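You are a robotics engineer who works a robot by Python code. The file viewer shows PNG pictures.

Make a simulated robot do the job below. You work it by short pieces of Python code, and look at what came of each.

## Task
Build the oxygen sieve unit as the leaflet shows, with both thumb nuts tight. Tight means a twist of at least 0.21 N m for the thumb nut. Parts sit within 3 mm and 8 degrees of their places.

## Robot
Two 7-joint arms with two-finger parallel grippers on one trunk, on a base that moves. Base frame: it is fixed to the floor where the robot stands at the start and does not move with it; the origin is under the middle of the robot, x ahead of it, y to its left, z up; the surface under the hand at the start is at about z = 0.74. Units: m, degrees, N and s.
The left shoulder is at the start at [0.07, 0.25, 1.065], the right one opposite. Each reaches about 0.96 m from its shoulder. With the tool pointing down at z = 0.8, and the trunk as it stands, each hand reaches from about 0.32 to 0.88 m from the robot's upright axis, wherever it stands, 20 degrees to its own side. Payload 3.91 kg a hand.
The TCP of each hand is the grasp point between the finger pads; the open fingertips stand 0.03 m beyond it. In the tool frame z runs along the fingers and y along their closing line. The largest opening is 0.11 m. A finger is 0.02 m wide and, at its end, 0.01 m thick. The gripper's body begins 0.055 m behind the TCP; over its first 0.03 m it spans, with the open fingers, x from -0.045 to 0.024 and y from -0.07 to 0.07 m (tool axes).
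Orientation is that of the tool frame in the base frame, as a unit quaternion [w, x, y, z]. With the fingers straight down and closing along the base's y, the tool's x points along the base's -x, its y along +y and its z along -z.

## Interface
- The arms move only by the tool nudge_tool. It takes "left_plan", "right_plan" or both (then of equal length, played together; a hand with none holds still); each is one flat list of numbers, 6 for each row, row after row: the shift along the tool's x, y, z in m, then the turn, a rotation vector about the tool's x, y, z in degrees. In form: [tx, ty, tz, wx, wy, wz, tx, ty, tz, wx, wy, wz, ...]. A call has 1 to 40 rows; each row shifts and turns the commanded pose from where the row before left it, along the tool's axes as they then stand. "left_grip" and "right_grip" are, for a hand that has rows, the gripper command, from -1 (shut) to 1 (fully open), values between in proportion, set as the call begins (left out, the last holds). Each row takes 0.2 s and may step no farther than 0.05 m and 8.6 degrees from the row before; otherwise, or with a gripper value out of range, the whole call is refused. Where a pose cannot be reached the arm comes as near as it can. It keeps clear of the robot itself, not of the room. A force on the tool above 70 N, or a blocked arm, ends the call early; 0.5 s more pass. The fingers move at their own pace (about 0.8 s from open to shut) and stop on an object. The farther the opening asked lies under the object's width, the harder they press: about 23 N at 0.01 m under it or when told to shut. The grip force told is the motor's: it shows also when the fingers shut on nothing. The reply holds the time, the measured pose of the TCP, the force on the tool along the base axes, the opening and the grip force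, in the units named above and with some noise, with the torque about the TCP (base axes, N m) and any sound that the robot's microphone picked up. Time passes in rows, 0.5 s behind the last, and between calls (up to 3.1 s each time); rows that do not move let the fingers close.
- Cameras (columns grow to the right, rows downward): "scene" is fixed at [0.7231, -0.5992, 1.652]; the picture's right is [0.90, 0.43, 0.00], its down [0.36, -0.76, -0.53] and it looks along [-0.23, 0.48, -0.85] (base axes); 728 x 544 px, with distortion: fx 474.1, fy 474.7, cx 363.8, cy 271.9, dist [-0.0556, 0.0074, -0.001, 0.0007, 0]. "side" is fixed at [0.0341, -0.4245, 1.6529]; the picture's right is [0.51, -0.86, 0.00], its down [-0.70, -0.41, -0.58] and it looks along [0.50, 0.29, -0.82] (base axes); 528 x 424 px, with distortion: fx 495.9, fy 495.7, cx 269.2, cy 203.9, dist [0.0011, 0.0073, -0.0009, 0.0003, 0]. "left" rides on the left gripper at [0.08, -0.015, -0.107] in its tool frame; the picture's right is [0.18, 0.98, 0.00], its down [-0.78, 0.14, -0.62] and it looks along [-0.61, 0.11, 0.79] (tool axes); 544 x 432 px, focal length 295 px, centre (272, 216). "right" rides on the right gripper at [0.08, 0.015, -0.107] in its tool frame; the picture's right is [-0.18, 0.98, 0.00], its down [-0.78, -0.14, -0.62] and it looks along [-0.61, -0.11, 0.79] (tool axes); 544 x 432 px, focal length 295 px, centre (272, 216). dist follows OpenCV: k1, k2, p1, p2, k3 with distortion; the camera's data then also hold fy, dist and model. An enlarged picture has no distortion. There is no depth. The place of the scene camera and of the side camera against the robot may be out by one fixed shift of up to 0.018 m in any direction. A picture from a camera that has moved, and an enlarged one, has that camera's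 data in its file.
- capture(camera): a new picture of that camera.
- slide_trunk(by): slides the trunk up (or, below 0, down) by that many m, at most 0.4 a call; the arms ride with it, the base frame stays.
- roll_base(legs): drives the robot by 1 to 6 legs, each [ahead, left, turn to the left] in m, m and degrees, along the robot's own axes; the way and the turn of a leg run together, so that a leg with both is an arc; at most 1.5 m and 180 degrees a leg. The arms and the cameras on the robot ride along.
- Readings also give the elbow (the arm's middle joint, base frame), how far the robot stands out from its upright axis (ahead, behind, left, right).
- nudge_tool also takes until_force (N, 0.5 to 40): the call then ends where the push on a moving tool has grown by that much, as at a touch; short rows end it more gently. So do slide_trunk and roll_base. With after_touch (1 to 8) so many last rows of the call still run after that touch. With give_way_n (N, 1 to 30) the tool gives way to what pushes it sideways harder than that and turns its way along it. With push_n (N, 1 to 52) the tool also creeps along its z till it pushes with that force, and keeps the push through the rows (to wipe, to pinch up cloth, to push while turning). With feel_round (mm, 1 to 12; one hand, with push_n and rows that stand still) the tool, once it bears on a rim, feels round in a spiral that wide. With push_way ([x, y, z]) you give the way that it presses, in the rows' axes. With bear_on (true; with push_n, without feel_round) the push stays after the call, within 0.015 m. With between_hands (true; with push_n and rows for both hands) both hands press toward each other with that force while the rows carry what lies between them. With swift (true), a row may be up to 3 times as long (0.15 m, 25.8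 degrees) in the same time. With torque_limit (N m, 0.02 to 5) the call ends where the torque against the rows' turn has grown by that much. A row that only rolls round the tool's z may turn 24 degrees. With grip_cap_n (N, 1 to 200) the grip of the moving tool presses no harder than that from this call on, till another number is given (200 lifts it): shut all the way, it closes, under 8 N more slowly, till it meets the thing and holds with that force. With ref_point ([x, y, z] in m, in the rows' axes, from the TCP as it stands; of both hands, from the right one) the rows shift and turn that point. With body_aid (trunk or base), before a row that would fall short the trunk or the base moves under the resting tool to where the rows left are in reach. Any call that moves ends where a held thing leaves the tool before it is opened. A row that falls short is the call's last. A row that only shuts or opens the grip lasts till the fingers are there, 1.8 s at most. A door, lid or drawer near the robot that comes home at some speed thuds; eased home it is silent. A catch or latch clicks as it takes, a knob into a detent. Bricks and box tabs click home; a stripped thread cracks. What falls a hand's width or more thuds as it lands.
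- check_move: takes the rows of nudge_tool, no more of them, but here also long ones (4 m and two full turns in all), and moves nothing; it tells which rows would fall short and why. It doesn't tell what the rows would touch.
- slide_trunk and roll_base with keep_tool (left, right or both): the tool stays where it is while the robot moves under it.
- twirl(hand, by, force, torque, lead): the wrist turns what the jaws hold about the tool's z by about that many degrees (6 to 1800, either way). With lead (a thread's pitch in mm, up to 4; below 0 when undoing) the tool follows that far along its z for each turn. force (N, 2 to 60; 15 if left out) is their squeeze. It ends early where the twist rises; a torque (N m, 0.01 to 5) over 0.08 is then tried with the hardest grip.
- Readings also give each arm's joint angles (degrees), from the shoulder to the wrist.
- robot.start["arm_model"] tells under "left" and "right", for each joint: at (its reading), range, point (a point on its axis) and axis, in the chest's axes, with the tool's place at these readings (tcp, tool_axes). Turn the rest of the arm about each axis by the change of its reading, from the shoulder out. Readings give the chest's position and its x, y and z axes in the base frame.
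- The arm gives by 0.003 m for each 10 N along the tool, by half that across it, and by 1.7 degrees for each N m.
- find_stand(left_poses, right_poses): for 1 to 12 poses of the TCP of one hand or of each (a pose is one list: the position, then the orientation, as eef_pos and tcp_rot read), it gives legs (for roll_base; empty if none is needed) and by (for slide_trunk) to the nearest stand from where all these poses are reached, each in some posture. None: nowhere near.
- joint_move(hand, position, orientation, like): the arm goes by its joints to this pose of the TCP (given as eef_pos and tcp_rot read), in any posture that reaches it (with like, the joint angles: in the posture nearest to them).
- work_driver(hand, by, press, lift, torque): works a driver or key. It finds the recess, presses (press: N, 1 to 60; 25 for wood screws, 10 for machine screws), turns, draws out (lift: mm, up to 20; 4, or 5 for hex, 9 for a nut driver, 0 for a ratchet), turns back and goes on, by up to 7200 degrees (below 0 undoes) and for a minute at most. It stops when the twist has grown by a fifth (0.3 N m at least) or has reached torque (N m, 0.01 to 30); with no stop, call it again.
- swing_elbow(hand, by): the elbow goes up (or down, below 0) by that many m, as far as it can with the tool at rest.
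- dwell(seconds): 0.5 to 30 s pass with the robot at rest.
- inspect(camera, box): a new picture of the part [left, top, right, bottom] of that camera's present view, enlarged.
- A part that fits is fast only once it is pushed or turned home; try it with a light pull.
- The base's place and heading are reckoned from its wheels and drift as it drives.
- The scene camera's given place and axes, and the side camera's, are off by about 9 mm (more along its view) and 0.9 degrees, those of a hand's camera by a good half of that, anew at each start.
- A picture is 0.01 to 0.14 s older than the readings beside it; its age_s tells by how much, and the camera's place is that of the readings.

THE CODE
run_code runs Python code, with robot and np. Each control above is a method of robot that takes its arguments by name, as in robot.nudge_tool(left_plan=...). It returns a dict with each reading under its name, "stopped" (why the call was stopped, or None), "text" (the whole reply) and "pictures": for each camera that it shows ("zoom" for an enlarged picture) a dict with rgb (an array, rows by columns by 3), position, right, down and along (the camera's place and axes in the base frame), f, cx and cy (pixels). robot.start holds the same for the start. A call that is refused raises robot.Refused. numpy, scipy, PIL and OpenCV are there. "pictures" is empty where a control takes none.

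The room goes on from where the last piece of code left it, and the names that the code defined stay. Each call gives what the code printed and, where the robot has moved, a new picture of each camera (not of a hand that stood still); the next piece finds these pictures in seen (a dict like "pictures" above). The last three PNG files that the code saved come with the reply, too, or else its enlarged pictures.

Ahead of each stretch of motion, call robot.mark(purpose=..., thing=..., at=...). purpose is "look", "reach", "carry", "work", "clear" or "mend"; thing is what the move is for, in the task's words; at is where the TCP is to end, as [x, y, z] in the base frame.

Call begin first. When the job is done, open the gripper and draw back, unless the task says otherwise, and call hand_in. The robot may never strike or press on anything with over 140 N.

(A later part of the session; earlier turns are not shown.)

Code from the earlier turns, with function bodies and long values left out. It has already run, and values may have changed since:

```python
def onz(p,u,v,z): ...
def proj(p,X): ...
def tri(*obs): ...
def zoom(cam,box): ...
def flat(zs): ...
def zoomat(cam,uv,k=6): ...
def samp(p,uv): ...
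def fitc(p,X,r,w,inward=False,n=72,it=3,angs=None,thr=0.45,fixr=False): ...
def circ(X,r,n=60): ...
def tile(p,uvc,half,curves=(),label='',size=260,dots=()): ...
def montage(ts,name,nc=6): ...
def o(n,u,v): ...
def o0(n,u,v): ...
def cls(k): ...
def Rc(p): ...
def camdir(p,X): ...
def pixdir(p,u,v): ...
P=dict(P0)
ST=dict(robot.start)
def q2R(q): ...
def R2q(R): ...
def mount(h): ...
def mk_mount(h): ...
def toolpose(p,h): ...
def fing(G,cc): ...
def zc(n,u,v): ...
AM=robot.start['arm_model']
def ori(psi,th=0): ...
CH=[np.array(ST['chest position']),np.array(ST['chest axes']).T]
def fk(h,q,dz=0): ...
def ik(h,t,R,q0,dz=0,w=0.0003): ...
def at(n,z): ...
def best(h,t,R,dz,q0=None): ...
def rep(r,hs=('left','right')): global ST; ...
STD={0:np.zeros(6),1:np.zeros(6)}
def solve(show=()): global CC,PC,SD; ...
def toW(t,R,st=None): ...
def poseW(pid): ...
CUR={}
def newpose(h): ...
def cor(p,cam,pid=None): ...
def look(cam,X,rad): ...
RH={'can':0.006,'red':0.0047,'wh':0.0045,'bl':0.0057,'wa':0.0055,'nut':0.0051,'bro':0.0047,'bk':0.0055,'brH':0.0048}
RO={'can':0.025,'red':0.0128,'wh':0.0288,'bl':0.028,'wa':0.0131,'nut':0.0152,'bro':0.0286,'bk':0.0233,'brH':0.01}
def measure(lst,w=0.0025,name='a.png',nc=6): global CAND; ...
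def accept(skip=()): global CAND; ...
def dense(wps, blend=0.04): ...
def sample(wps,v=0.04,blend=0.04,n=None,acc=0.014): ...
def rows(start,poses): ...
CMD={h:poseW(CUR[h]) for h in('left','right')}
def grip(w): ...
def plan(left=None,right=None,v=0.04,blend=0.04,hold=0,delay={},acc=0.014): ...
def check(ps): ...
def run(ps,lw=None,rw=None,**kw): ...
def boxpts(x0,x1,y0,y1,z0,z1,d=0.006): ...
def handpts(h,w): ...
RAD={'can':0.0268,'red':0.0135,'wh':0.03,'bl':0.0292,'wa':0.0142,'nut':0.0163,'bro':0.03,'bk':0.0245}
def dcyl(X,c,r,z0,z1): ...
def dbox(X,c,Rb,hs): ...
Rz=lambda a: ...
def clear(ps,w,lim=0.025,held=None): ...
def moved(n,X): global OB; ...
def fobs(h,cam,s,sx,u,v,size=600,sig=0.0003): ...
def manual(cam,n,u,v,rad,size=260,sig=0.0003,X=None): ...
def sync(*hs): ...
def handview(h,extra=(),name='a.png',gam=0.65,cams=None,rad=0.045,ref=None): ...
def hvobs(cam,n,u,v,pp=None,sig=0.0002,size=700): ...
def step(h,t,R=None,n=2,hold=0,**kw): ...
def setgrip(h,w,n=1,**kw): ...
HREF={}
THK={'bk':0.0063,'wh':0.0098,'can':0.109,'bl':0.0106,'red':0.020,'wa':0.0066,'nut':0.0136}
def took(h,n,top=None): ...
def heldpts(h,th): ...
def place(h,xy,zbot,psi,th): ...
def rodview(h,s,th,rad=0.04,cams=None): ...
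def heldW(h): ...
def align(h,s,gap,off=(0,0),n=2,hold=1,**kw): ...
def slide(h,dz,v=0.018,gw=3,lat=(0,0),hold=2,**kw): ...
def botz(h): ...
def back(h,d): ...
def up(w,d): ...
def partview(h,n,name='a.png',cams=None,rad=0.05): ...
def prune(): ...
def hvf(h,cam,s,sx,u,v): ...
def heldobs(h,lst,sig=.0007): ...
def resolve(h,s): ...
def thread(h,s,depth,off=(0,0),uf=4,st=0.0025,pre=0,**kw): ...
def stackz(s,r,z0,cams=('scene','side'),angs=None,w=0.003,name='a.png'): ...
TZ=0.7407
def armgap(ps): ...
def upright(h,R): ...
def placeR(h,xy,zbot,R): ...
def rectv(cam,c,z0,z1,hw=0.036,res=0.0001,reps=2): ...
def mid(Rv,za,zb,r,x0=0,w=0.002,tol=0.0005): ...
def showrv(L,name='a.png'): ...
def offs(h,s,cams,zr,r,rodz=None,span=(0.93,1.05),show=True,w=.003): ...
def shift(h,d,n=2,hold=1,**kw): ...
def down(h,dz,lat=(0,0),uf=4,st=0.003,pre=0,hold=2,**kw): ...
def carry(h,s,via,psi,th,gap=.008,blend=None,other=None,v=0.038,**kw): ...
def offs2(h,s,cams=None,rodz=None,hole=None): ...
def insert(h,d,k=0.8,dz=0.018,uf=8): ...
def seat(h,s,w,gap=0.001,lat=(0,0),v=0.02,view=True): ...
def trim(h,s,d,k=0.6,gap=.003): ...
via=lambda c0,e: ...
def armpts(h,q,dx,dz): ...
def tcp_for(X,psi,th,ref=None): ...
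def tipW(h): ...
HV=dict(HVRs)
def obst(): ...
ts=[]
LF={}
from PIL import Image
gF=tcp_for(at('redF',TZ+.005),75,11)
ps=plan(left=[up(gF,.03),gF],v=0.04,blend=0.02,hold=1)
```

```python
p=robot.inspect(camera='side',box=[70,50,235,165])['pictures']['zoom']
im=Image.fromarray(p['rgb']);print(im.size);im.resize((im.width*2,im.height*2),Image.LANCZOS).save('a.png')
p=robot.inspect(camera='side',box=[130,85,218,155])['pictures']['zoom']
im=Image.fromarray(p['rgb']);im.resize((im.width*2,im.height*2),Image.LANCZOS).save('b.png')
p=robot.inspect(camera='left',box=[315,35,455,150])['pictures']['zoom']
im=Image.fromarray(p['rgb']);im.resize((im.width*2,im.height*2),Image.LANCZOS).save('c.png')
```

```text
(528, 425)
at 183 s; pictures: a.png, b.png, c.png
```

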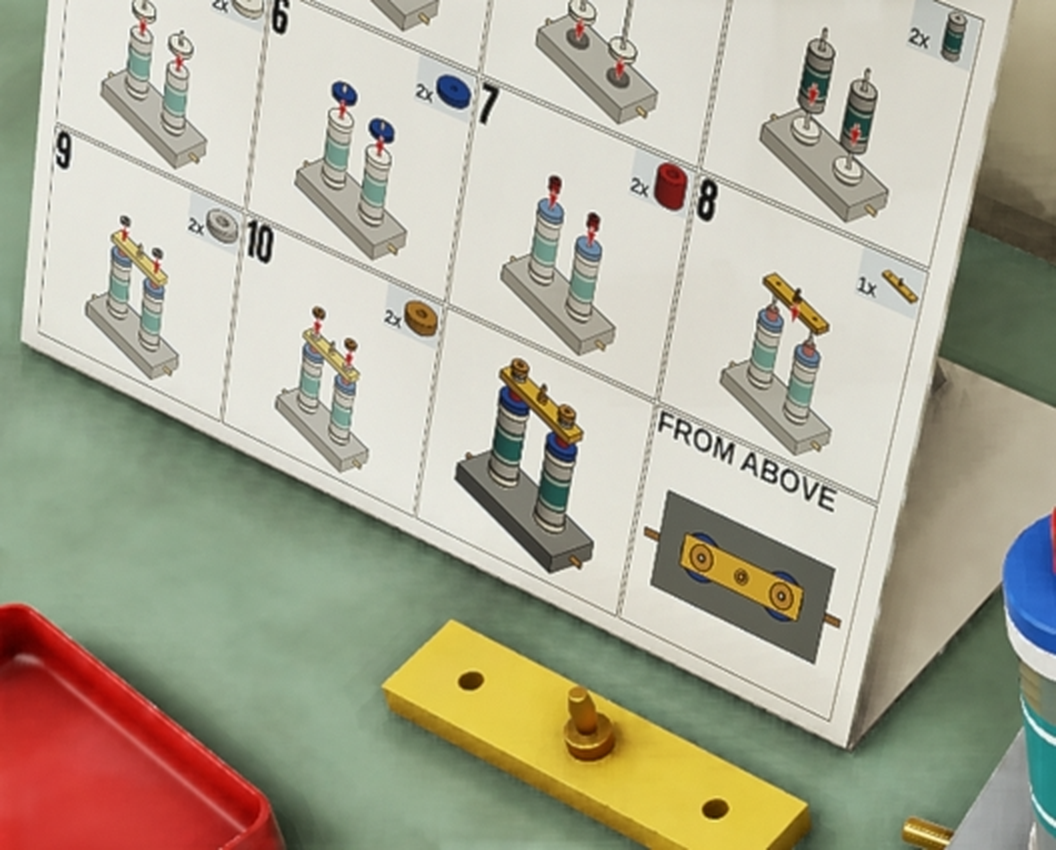

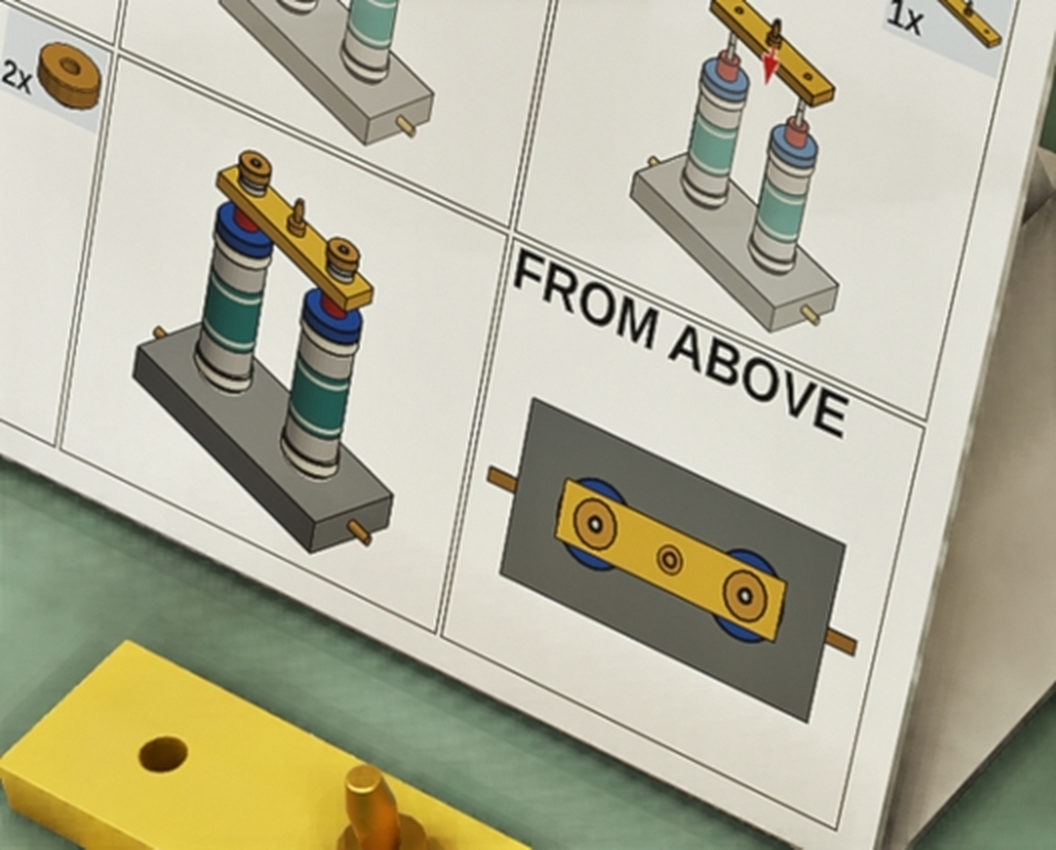

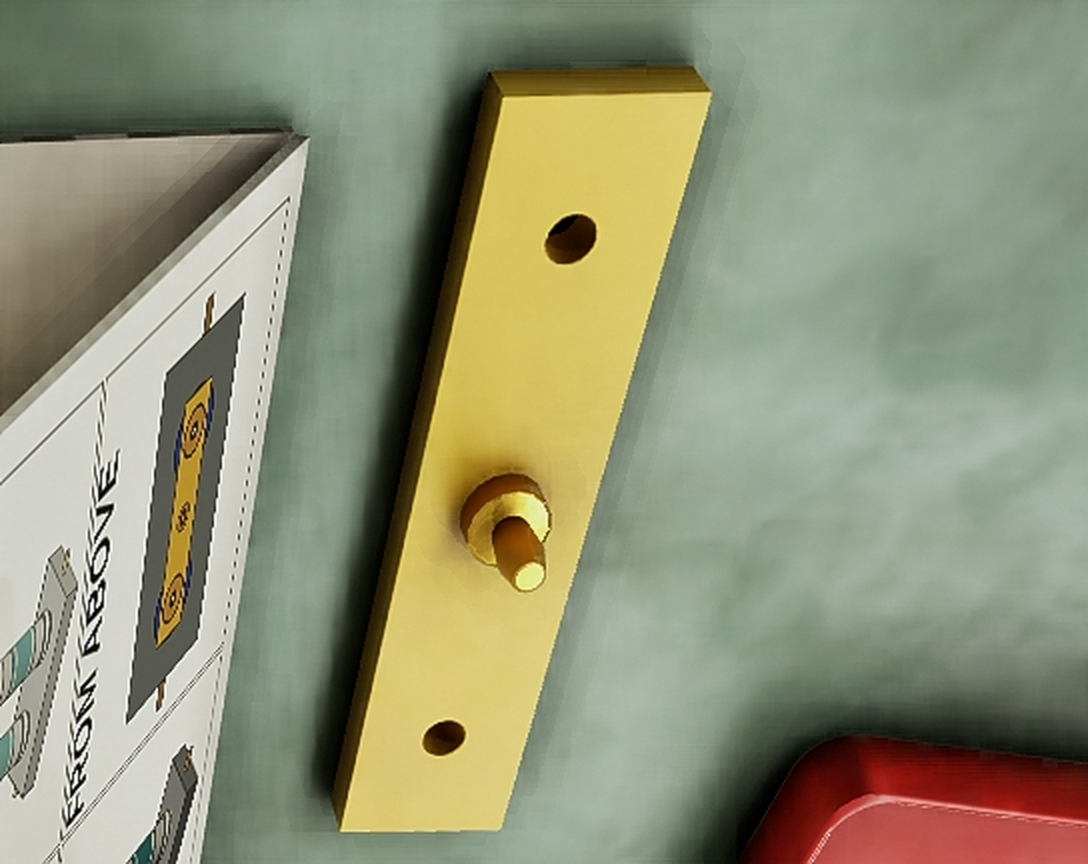

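```python
print(CH, ST['chest position'], {k:ST[k] for k in ST if k.startswith('chest')})
print(AM['left']['range'])
def armpath(h,path,q0=None,dzt=0,verbose=True):
    global CH
    CH_old=CH
    q=np.array(ST[h+'_joint angles']) if q0 is None else q0
    cp=np.array(ST['chest position'])
    off=cp-CH[0]
    CH=(cp,CH[1])
    O=obst();out=[]
    for t,R in path:
        q,e=ik(h,t,R,q,dzt);a,b,pts=fk(h,q,dzt)
        seg=np.linspace(pts[3],pts[5],20)
        out.append((t.round(3),q.round(0),round(e,3),pts[3].round(3),pts[5].round(3),{k:round(float(O[k](seg).min()),3) for k in('leaflet','rodL','rodR','stackL','wall')}))
        if verbose:print(out[-1])
    CH=CH_old
    return q
armpath('left',ps['left'][::2]);
```

```text
[array([ 0.0044, -0.0022,  1.0647]), array([[ 1.    ,  0.    ,  0.0038],
       [ 0.    ,  1.    , -0.0011],
       [-0.0038,  0.0011,  1.    ]])] [0.0319, -0.0026, 1.2151] {'chest position': [0.0319, -0.0026, 1.2151], 'chest axes': [[1.0, -0.0047, -0.0049], [0.0047, 1.0, 0.0016], [0.0049, -0.0016, 1.0]]}
[[-66.0, 170.0], [-23.0, 147.0], [-147.0, 147.0], [2.0, 144.0], [-164.0, 164.0], [-115.0, 115.0], [-172.0, 172.0]]
(array([0.737, 0.032, 1.115]), array([ 96.,   7., -87.,  61., -96., 104., -53.]), np.float64(0.0), array([0.495, 0.28 , 1.258]), array([ 0.729, -0.004,  1.301]), {'leaflet': 0.309, 'rodL': 0.318, 'rodR': 0.354, 'stackL': 0.352, 'wall': 0.171})
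(array([0.741, 0.033, 1.054]), array([ 91.,   8., -89.,  61., -98.,  99., -52.]), np.float64(0.0), array([0.497, 0.283, 1.226]), array([ 0.732, -0.003,  1.24 ]), {'leaflet': 0.256, 'rodL': 0.269, 'rodR': 0.304, 'stackL': 0.302, 'wall': 0.168})
(array([0.746, 0.035, 0.974]), array([  86.,    7.,  -91.,   60., -101.,   93.,  -53.]), np.float64(0.0), array([0.496, 0.28 , 1.186]), array([ 0.737, -0.001,  1.161]), {'leaflet': 0.189, 'rodL': 0.206, 'rodR': 0.247, 'stackL': 0.236, 'wall': 0.163})
(array([0.75 , 0.036, 0.895]), array([  80.,    6.,  -94.,   55., -104.,   87.,  -54.]), np.float64(0.0), array([0.492, 0.267, 1.145]), array([0.741, 0.001, 1.082]), {'leaflet': 0.129, 'rodL': 0.151, 'rodR': 0.204, 'stackL': 0.173, 'wall': 0.159})
(array([0.755, 0.038, 0.821]), array([  75.,    2.,  -96.,   47., -107.,   81.,  -57.]), np.float64(0.0), array([0.483, 0.245, 1.107]), array([0.745, 0.003, 1.007]), {'leaflet': 0.095, 'rodL': 0.117, 'rodR': 0.188, 'stackL': 0.125, 'wall': 0.155})
(array([0.756, 0.038, 0.78 ]), array([  71.,   -0.,  -97.,   40., -107.,   77.,  -59.]), np.float64(0.0), array([0.476, 0.227, 1.085]), array([0.746, 0.003, 0.966]), {'leaflet': 0.085, 'rodL': 0.107, 'rodR': 0.188, 'stackL': 0.102, 'wall': 0.154})
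(array([0.756, 0.038, 0.774]), array([  71.,   -1.,  -97.,   39., -108.,   77.,  -60.]), np.float64(0.0), array([0.475, 0.224, 1.082]), array([0.746, 0.003, 0.96 ]), {'leaflet': 0.083, 'rodL': 0.106, 'rodR': 0.188, 'stackL': 0.098, 'wall': 0.154})
at 183 s; pictures: none, as the robot has not moved
```

```python
gF=tcp_for(at('redF',TZ+.0065),75,11)
ps=plan(left=[up(gF,.10),up(gF,.045)],v=0.038,blend=0.03,hold=0)
clear(ps,0.043,lim=0.04);check(ps)
robot.mark(purpose='reach',thing='red spacer',at=gF[0].tolist())
r=run(ps)
partview('left','redF')
```

```text
clear left ['fing-redF 28.8', 'body-leaflet 26.1']
rows [11] every row is in reach
t 185.6 stopped: None
  left [0.7548, 0.0347, 0.8218] F [-0.7, 0.8, 0.7] T [0.01, 0.02, 0.01] w 0.0433 gf 0.1 q [75.0, 3.1, -96.4, 47.9, -106.4, 80.5, -56.2] elb [0.4846, 0.2497, 1.1119]
  ["left joints allow a turn about the tool's z of: [110.0, -230.0]"] chest [0.0304, -0.0026, 1.2153] base [0.0274, -0.0025, -0.2]
   left meas-cmd mm [-2.7 -0.5  0.9] deg [ 0.13 -0.16 -0.33]
at 186 s; pictures: scene, left, side, a.png
```

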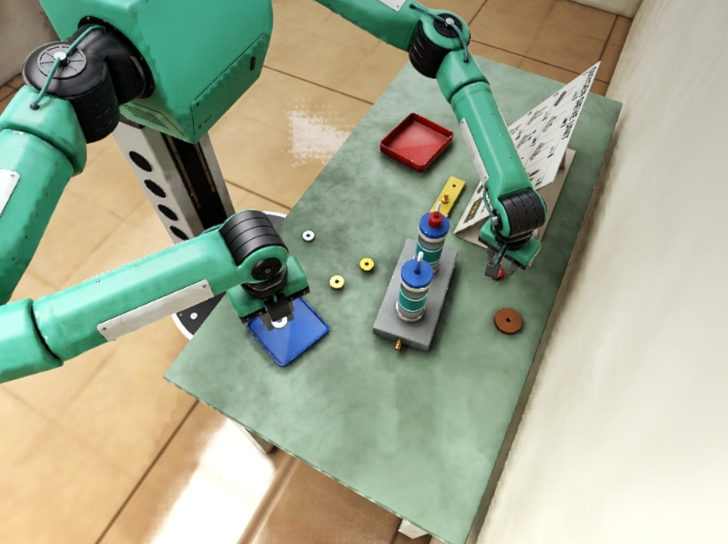

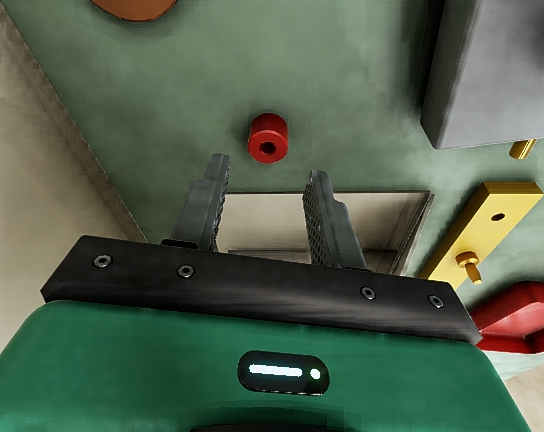

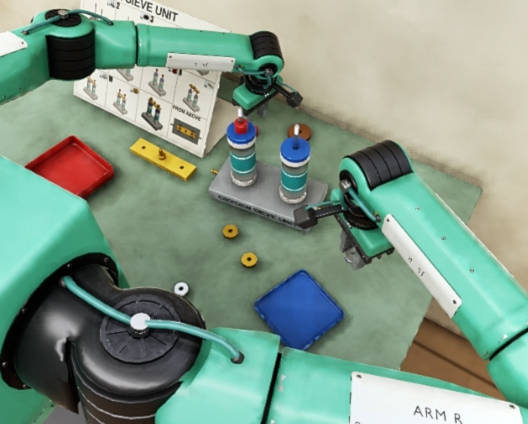

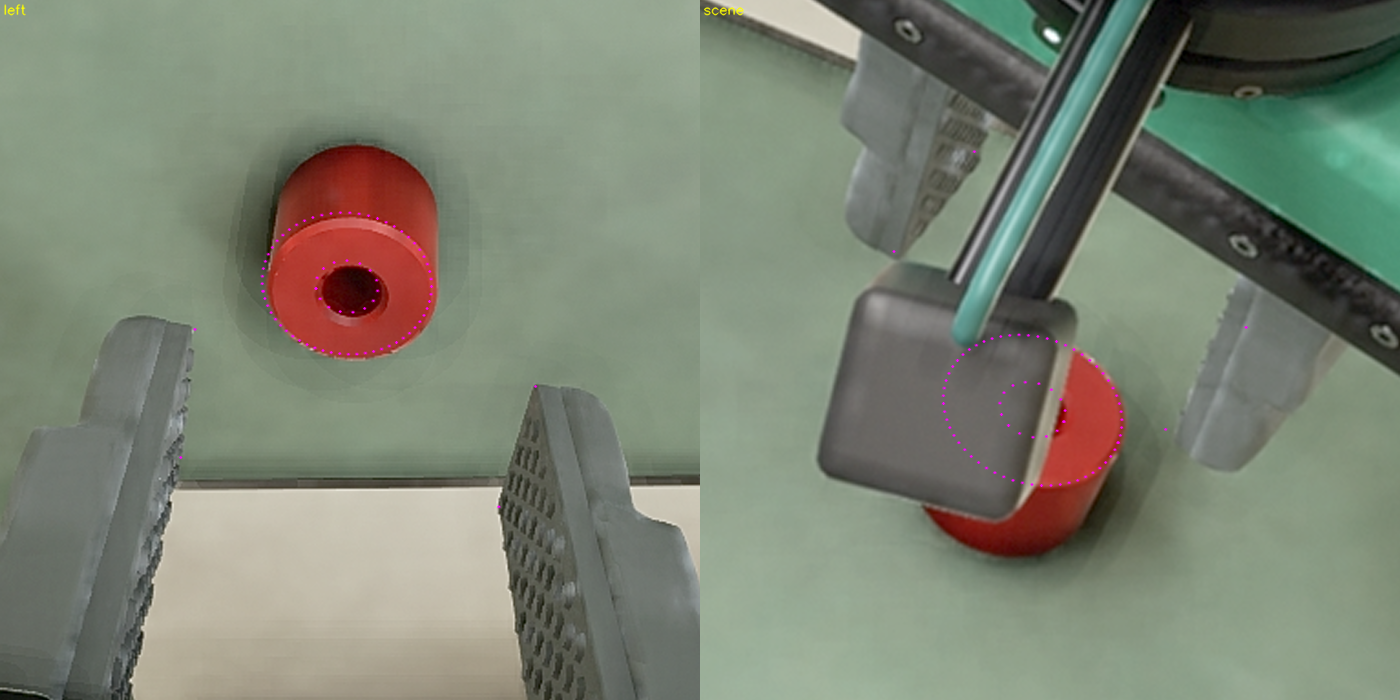

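```python
hvobs('left','redF',353,294)
prune();solve(['redF'])
sync('left')
gF=tcp_for(at('redF',TZ+.0065),75,11)
ps=plan(left=[gF],v=0.02,acc=0.008,hold=1)
clear(ps,0.043,lim=0.03)
r=run(ps)
print(tipW('left')-P['redF'])
partview('left','redF')
```

```text
cost 85.6 n 196 rms mm 0.137
redF [0.7571 0.0433 0.7622] [0.6 0.6 0.4]
clear left ['fing-table 3.4', 'fing-redF 7.7']
t 186.8 stopped: None
  left [0.7572, 0.0394, 0.7744] F [0.6, 0.6, 0.0] T [-0.01, 0.0, 0.0] w 0.0433 gf 0.1 q [71.4, 0.3, -97.4, 40.7, -107.1, 76.6, -58.7] elb [0.476, 0.2266, 1.084]
  ["left joints allow a turn about the tool's z of: [110.0, -240.0]"] chest [0.0304, -0.0026, 1.2153] base [0.0274, -0.0025, -0.2]
   left meas-cmd mm [ 0.6  2.3 -0.9] deg [ 0.17 -0.1   0.21]
[ 0.0006  0.0023 -0.0159]
at 187 s; pictures: scene, left, side, a.png
```

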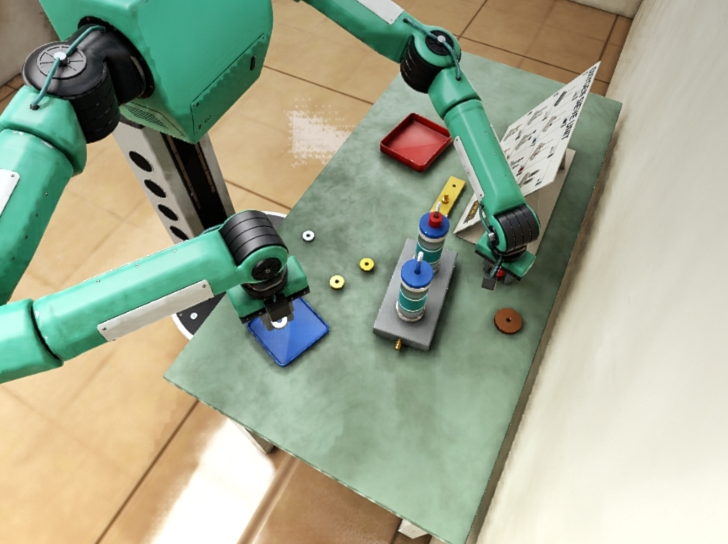

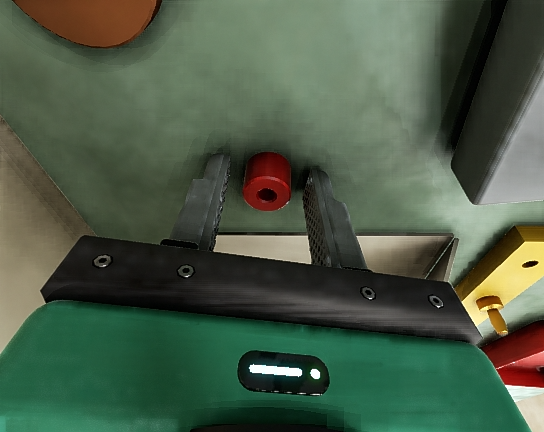

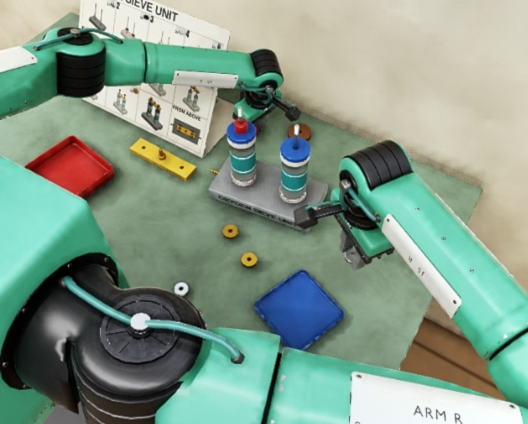

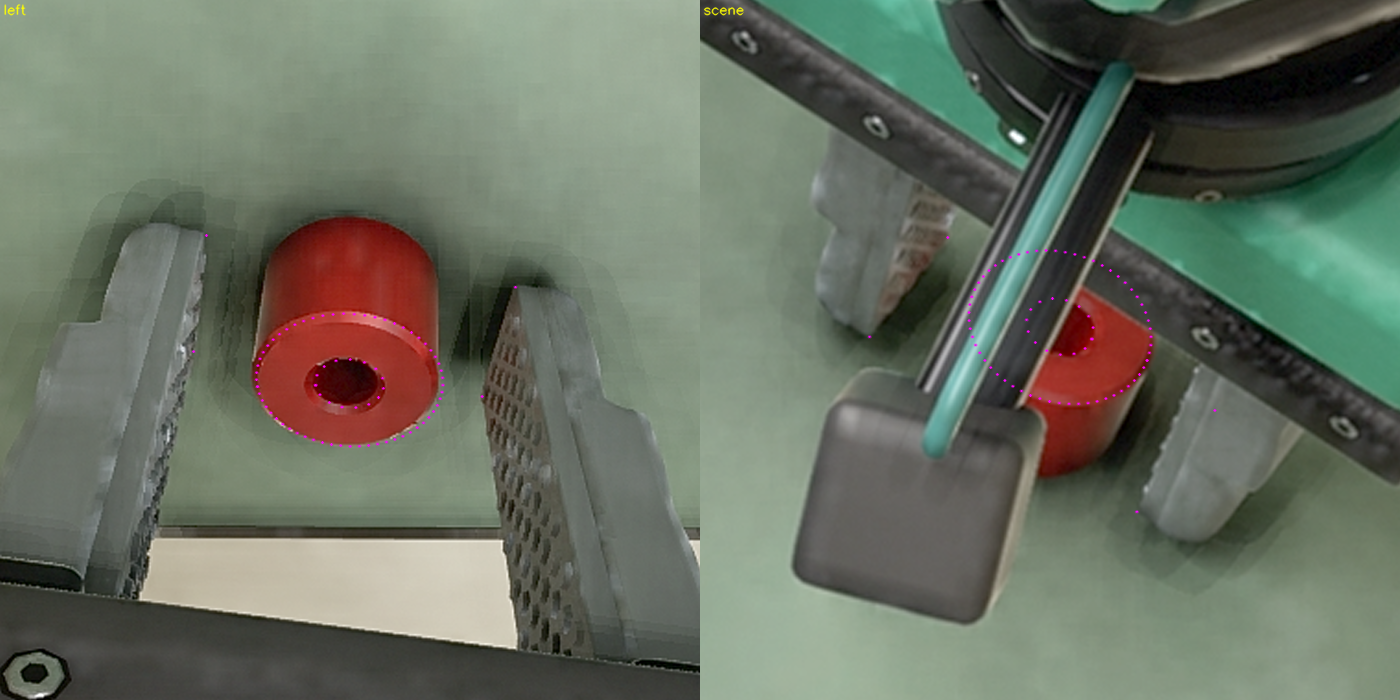

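```python
hvobs('left','redF',345,382)
prune();solve(['redF'])
r=setgrip('left',0.012)
took('left','redF')
t,R=poseW(CUR['left'])
handview('left',[circ(heldW('left'),RO['red']),circ(heldW('left'),RH['red'],16)],ref=HREF['left'])
```

```text
cost 85.9 n 197 rms mm 0.136
redF [0.7571 0.0433 0.7622] [0.5 0.6 0.4]
t 187.4 stopped: None
  left [0.7579, 0.0383, 0.7752] F [-0.1, 0.7, 0.7] T [-0.01, 0.0, -0.04] w 0.0247 gf 23.6 q [71.5, 0.4, -97.2, 40.9, -107.1, 76.3, -58.7] elb [0.4721, 0.231, 1.087]
  ["left joints allow a turn about the tool's z of: [110.0, -240.0]"] chest [0.0303, -0.0026, 1.2154] base [0.0274, -0.0025, -0.2]
   left meas-cmd mm [ 0.8  1.2 -0. ] deg [-0.25 -0.27  0.26]
held top in tool [-0.0016  0.      0.0138]
at 187 s; pictures: scene, left, side, a.png
```

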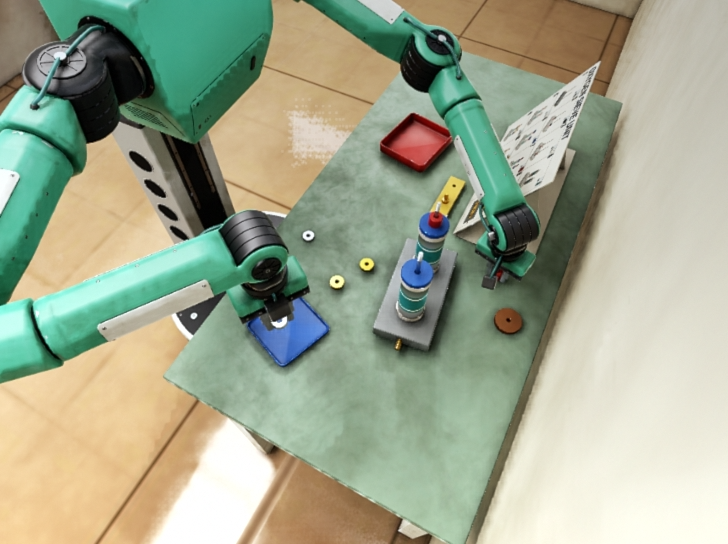

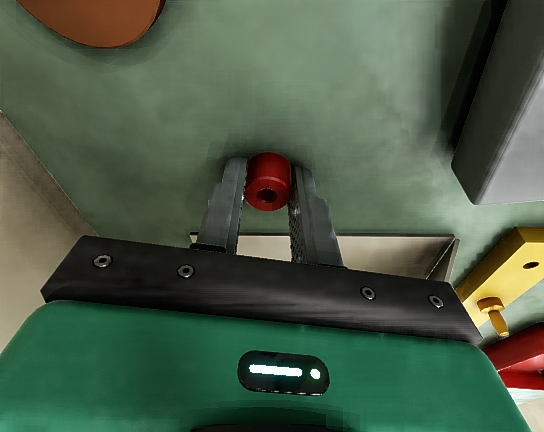

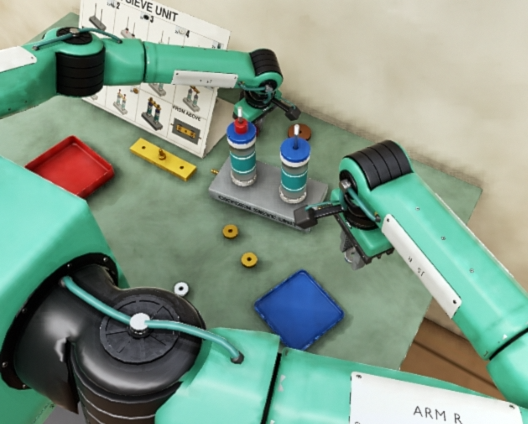

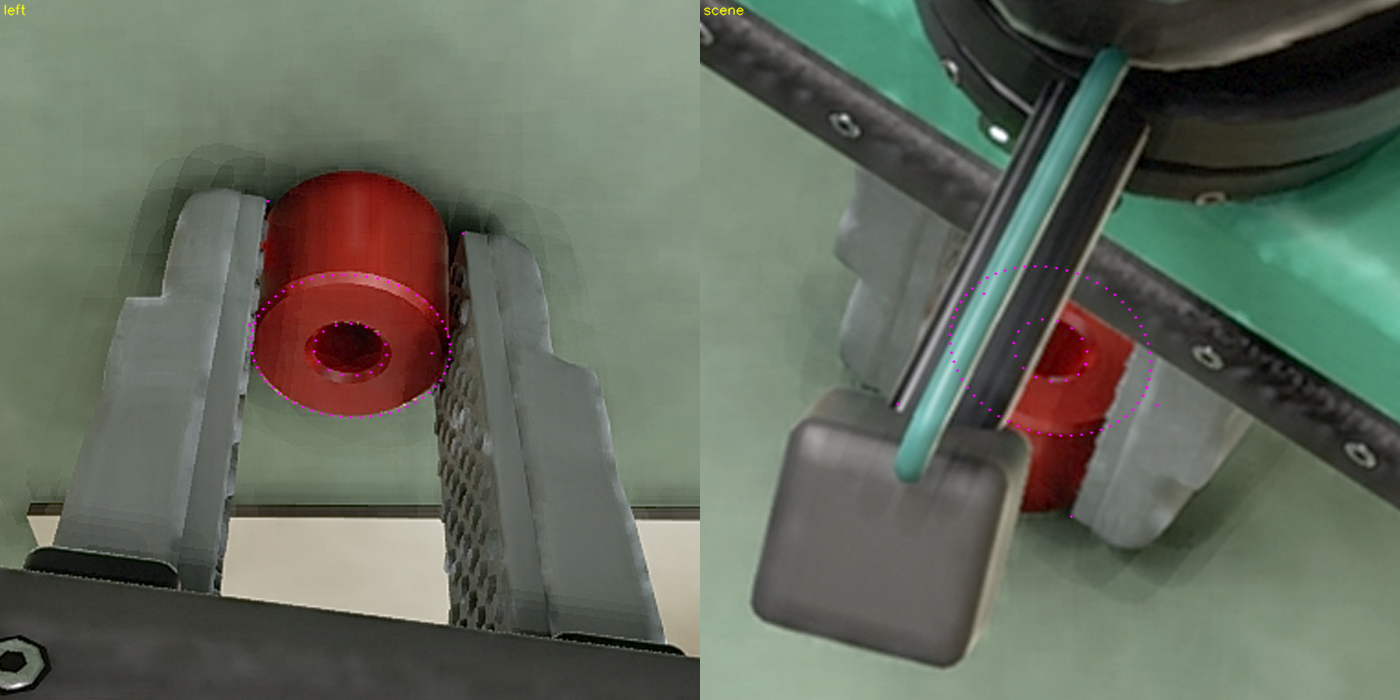

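```python
heldobs('left',[('left',348,347)])
prune();solve(['HredF']);HREF['left']=P['HredF'].copy()
def viaF(c0,e):
    return [(c0[0]+[-.004,-.006,.10],c0[1]),(np.array([.725,-.015,1.0]),ori(70,11)),(np.array([.66,-.10,e[0][2]+.05]),ori(64,11))]
c0=CMD['left'];e=place('left',P['rodRtop'],P['rodRtop'][2]+.007,63,11)
w=viaF(c0,e)+[up(e,.024),up(e,.009)]
p=sample([c0]+w,.038,[.06]*(len(w)-2)+[.02])
clear({'left':p},0.025,lim=.04,held=heldpts('left',11));armgap({'left':p});check({'left':p})
armpath('left',p);
```

```text
cost 86.3 n 198 rms mm 0.136
HredF [-0.0014 -0.0002  0.014 ] [0.4 0.2 0.6]
clear left ['fing-table 3.4', 'fing-rodR 22.1', 'body-leaflet 31.7', 'held-table -0.0', 'held-rodR 18.6']
hands apart 0.076
rows [15] every row is in reach
(array([0.755, 0.037, 0.785]), array([  72.,   -0.,  -97.,   41., -107.,   77.,  -59.]), np.float64(0.0), array([0.476, 0.227, 1.089]), array([0.746, 0.002, 0.972]), {'leaflet': 0.087, 'rodL': 0.107, 'rodR': 0.187, 'stackL': 0.104, 'wall': 0.154})
(array([0.754, 0.036, 0.809]), array([  74.,    1.,  -97.,   44., -106.,   79.,  -58.]), np.float64(0.0), array([0.48 , 0.237, 1.102]), array([0.745, 0.001, 0.995]), {'leaflet': 0.094, 'rodL': 0.111, 'rodR': 0.186, 'stackL': 0.118, 'wall': 0.155})
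(array([0.752, 0.033, 0.846]), array([  77.,    3.,  -96.,   49., -105.,   82.,  -56.]), np.float64(0.0), array([0.485, 0.249, 1.121]), array([ 0.743, -0.002,  1.032]), {'leaflet': 0.106, 'rodL': 0.123, 'rodR': 0.186, 'stackL': 0.138, 'wall': 0.157})
(array([0.748, 0.026, 0.882]), array([  79.,    4.,  -95.,   53., -104.,   85.,  -55.]), np.float64(0.0), array([0.489, 0.256, 1.14 ]), array([ 0.738, -0.009,  1.069]), {'leaflet': 0.128, 'rodL': 0.137, 'rodR': 0.19, 'stackL': 0.16, 'wall': 0.162})
(array([0.743, 0.016, 0.917]), array([  82.,    4.,  -94.,   56., -103.,   88.,  -54.]), np.float64(0.0), array([0.492, 0.259, 1.158]), array([ 0.732, -0.019,  1.104]), {'leaflet': 0.158, 'rodL': 0.155, 'rodR': 0.198, 'stackL': 0.183, 'wall': 0.168})
(array([0.735, 0.003, 0.952]), array([  84.,    4.,  -93.,   58., -102.,   91.,  -53.]), np.float64(0.0), array([0.495, 0.257, 1.176]), array([ 0.724, -0.031,  1.138]), {'leaflet': 0.189, 'rodL': 0.176, 'rodR': 0.209, 'stackL': 0.207, 'wall': 0.176})
(array([ 0.725, -0.012,  0.984]), array([  87.,    3.,  -92.,   60., -101.,   93.,  -52.]), np.float64(0.0), array([0.496, 0.253, 1.192]), array([ 0.713, -0.046,  1.17 ]), {'leaflet': 0.222, 'rodL': 0.197, 'rodR': 0.221, 'stackL': 0.231, 'wall': 0.187})
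(array([ 0.712, -0.031,  1.012]), array([ 89.,   2., -91.,  62., -99.,  96., -51.]), np.float64(0.0), array([0.497, 0.245, 1.207]), array([ 0.699, -0.065,  1.199]), {'leaflet': 0.253, 'rodL': 0.216, 'rodR': 0.234, 'stackL': 0.253, 'wall': 0.201})
(array([ 0.696, -0.053,  1.037]), array([ 91.,   1., -90.,  64., -98.,  98., -50.]), np.float64(0.0), array([0.497, 0.234, 1.219]), array([ 0.682, -0.086,  1.224]), {'leaflet': 0.282, 'rodL': 0.233, 'rodR': 0.246, 'stackL': 0.272, 'wall': 0.218})
(array([ 0.678, -0.077,  1.06 ]), array([ 92.,  -1., -88.,  65., -97., 100., -49.]), np.float64(0.0), array([0.495, 0.22 , 1.231]), array([ 0.663, -0.11 ,  1.247]), {'leaflet': 0.309, 'rodL': 0.251, 'rodR': 0.26, 'stackL': 0.291, 'wall': 0.237})
(array([ 0.658, -0.101,  1.075]), array([ 93.,  -3., -88.,  66., -96., 101., -47.]), np.float64(0.0), array([0.494, 0.205, 1.239]), array([ 0.643, -0.133,  1.261]), {'leaflet': 0.33, 'rodL': 0.263, 'rodR': 0.27, 'stackL': 0.302, 'wall': 0.257})
(array([ 0.637, -0.123,  1.069]), array([ 93.,  -5., -88.,  67., -96., 101., -45.]), np.float64(0.0), array([0.492, 0.191, 1.236]), array([ 0.621, -0.156,  1.256]), {'leaflet': 0.338, 'rodL': 0.259, 'rodR': 0.263, 'stackL': 0.297, 'wall': 0.279})
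(array([ 0.621, -0.14 ,  1.059]), array([ 92.,  -7., -88.,  68., -96., 100., -43.]), np.float64(0.0), array([0.491, 0.18 , 1.23 ]), array([ 0.605, -0.172,  1.245]), {'leaflet': 0.341, 'rodL': 0.252, 'rodR': 0.254, 'stackL': 0.29, 'wall': 0.295})
(array([ 0.617, -0.144,  1.048]), array([ 91.,  -7., -89.,  68., -97., 100., -42.]), np.float64(0.0), array([0.49 , 0.177, 1.224]), array([ 0.6  , -0.176,  1.234]), {'leaflet': 0.337, 'rodL': 0.244, 'rodR': 0.243, 'stackL': 0.281, 'wall': 0.3})
(array([ 0.617, -0.144,  1.042]), array([ 91.,  -7., -89.,  68., -97.,  99., -42.]), np.float64(0.0), array([0.49 , 0.177, 1.221]), array([ 0.6  , -0.176,  1.228]), {'leaflet': 0.335, 'rodL': 0.239, 'rodR': 0.238, 'stackL': 0.277, 'wall': 0.3})
at 187 s; pictures: scene, side
```

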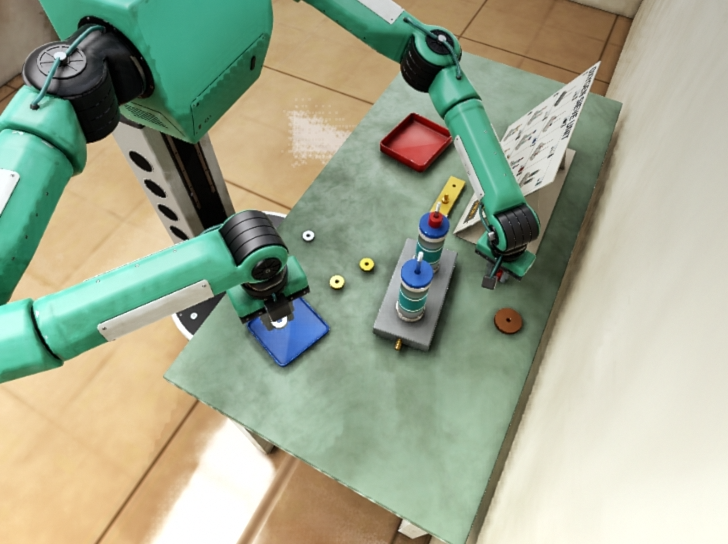

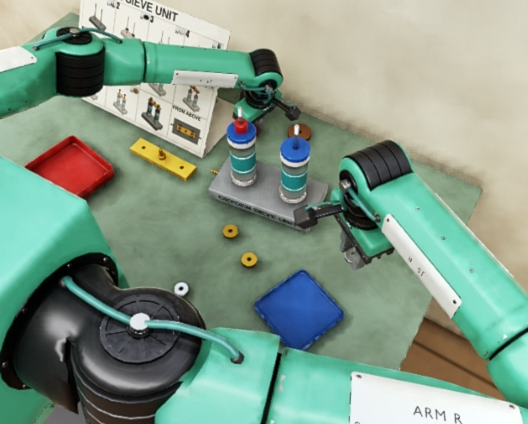

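```python
r=carry('left','R',viaF,63,11,gap=.0065)
T=P['rodRtop']
handview('left',[circ(heldW('left'),RO['red']),circ(heldW('left')-[0,0,THK['red']],RAD['red']),circ(T,.004,16)],ref=poseW(CUR['left'])[1].T@(T-poseW(CUR['left'])[0]),cams=('left','scene'),rad=.04)
print(heldW('left')-T)
```

```text
clear left ['fing-table 3.4', 'fing-rodR 13.9', 'held-table -0.0', 'held-rodR 11.5']
hands apart 0.076
rows [19] every row is in reach
t 191.5 stopped: None
  left [0.6197, -0.1454, 1.0325] F [0.2, -0.4, -0.2] T [-0.03, -0.03, -0.03] w 0.0247 gf 23.5 q [89.8, -6.6, -88.8, 69.4, -97.7, 99.0, -40.9] elb [0.4918, 0.1826, 1.2154]
  ["left joints allow a turn about the tool's z of: [130.0, -220.0]"] chest [0.0307, -0.0027, 1.2171] base [0.0274, -0.0025, -0.2]
   left meas-cmd mm [1.2 1.6 2.5] deg [-0.38  0.2   0.39]
[0.0012 0.0015 0.0303]
at 192 s; pictures: scene, left, side, a.png
```

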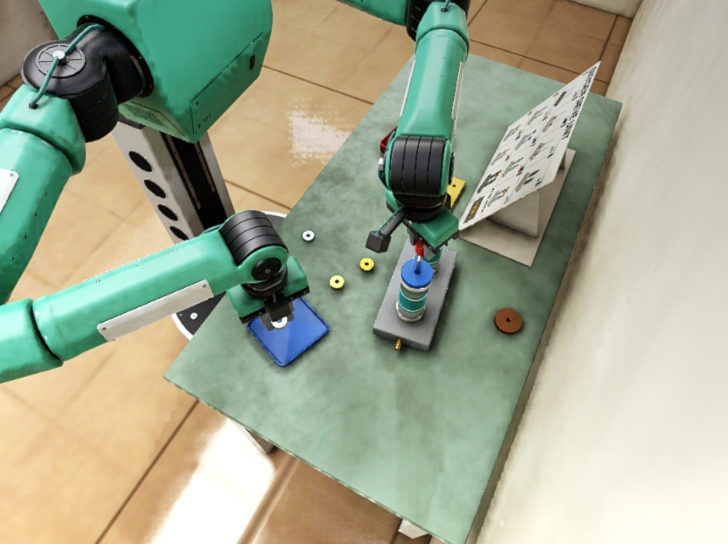

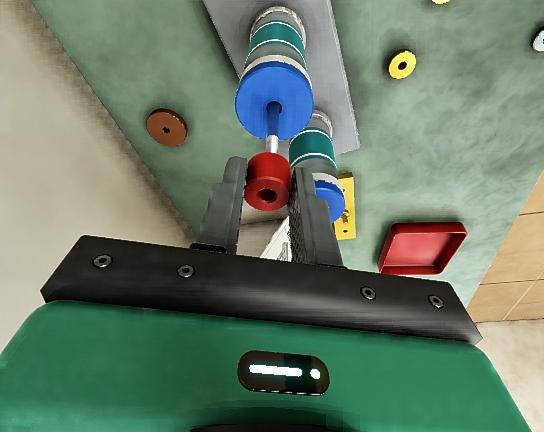

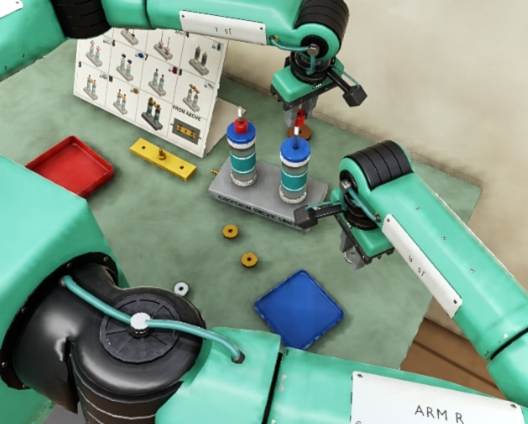

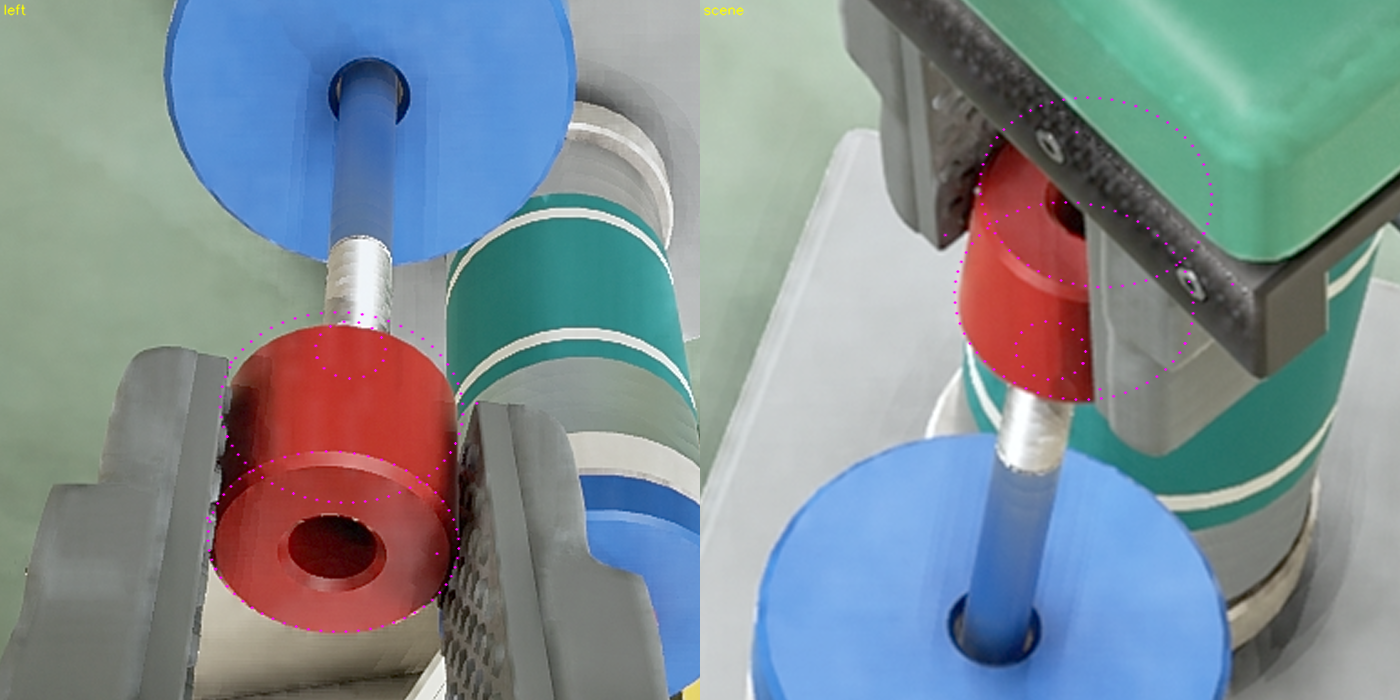

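```python
T=P['rodRtop'];L=[rectv(c,T,0.93,1.045) for c in ('left','scene','side')]
H=heldW('left')
for Rv in L: print(Rv['u'],np.dot(Rv['u'][:2],(H-T)[:2])*1e3)
showrv(L)
```

```text
[ 0.9457 -0.3251  0.    ] 0.6157553422078497
[ 0.9751  0.2217 -0.    ] 1.4847449629002132
[ 0.4252 -0.9051  0.    ] -0.8813247671477852
at 192 s; pictures: a.png
```

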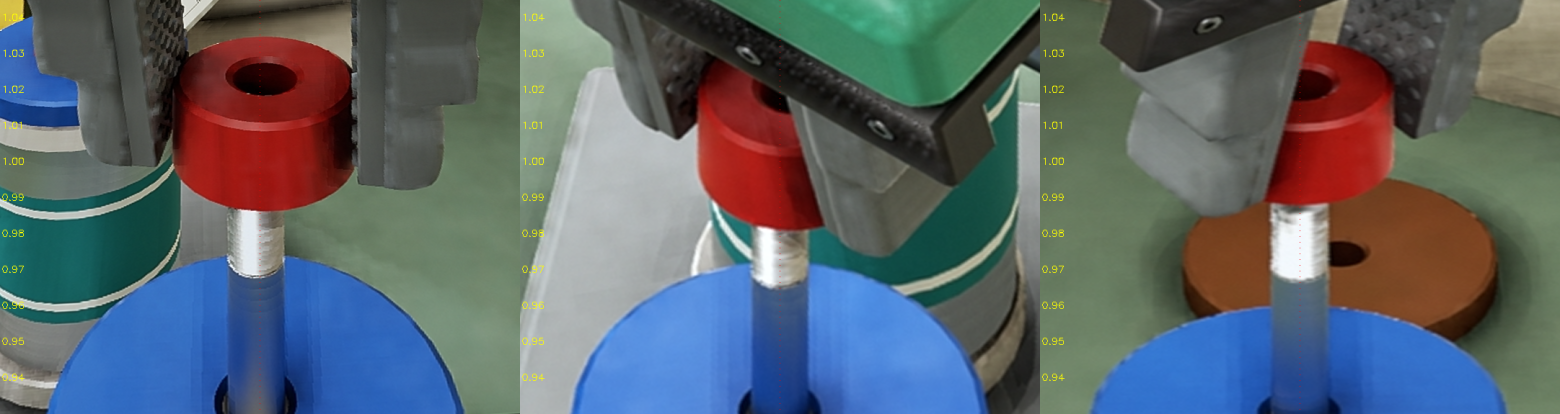

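```python
r=insert('left',np.array([.0013,.0009]),k=0.9,dz=0.021)
handview('left',[circ(heldW('left'),RO['red']),circ(T,.004,16)],ref=poseW(CUR['left'])[1].T@(T-poseW(CUR['left'])[0]),cams=('left','side'),rad=.04)
print(heldW('left')-T)
```

```text
t 193.8 stopped: None
  left [0.618, -0.1451, 1.0119] F [-0.8, -0.4, -1.1] T [0.02, -0.01, -0.02] w 0.0247 gf 23.5 q [88.3, -6.6, -90.0, 69.5, -98.8, 97.5, -40.5] elb [0.4921, 0.1834, 1.2065]
  ["left joints allow a turn about the tool's z of: [130.0, -220.0]"] chest [0.0307, -0.0027, 1.2171] base [0.0274, -0.0025, -0.2]
   left meas-cmd mm [-0.3 -0.1  0.9] deg [-0.41  0.2   0.44]
gap -0.012389658937339232
[-0.0003  0.0006  0.0089]
at 194 s; pictures: scene, left, side, a.png
```

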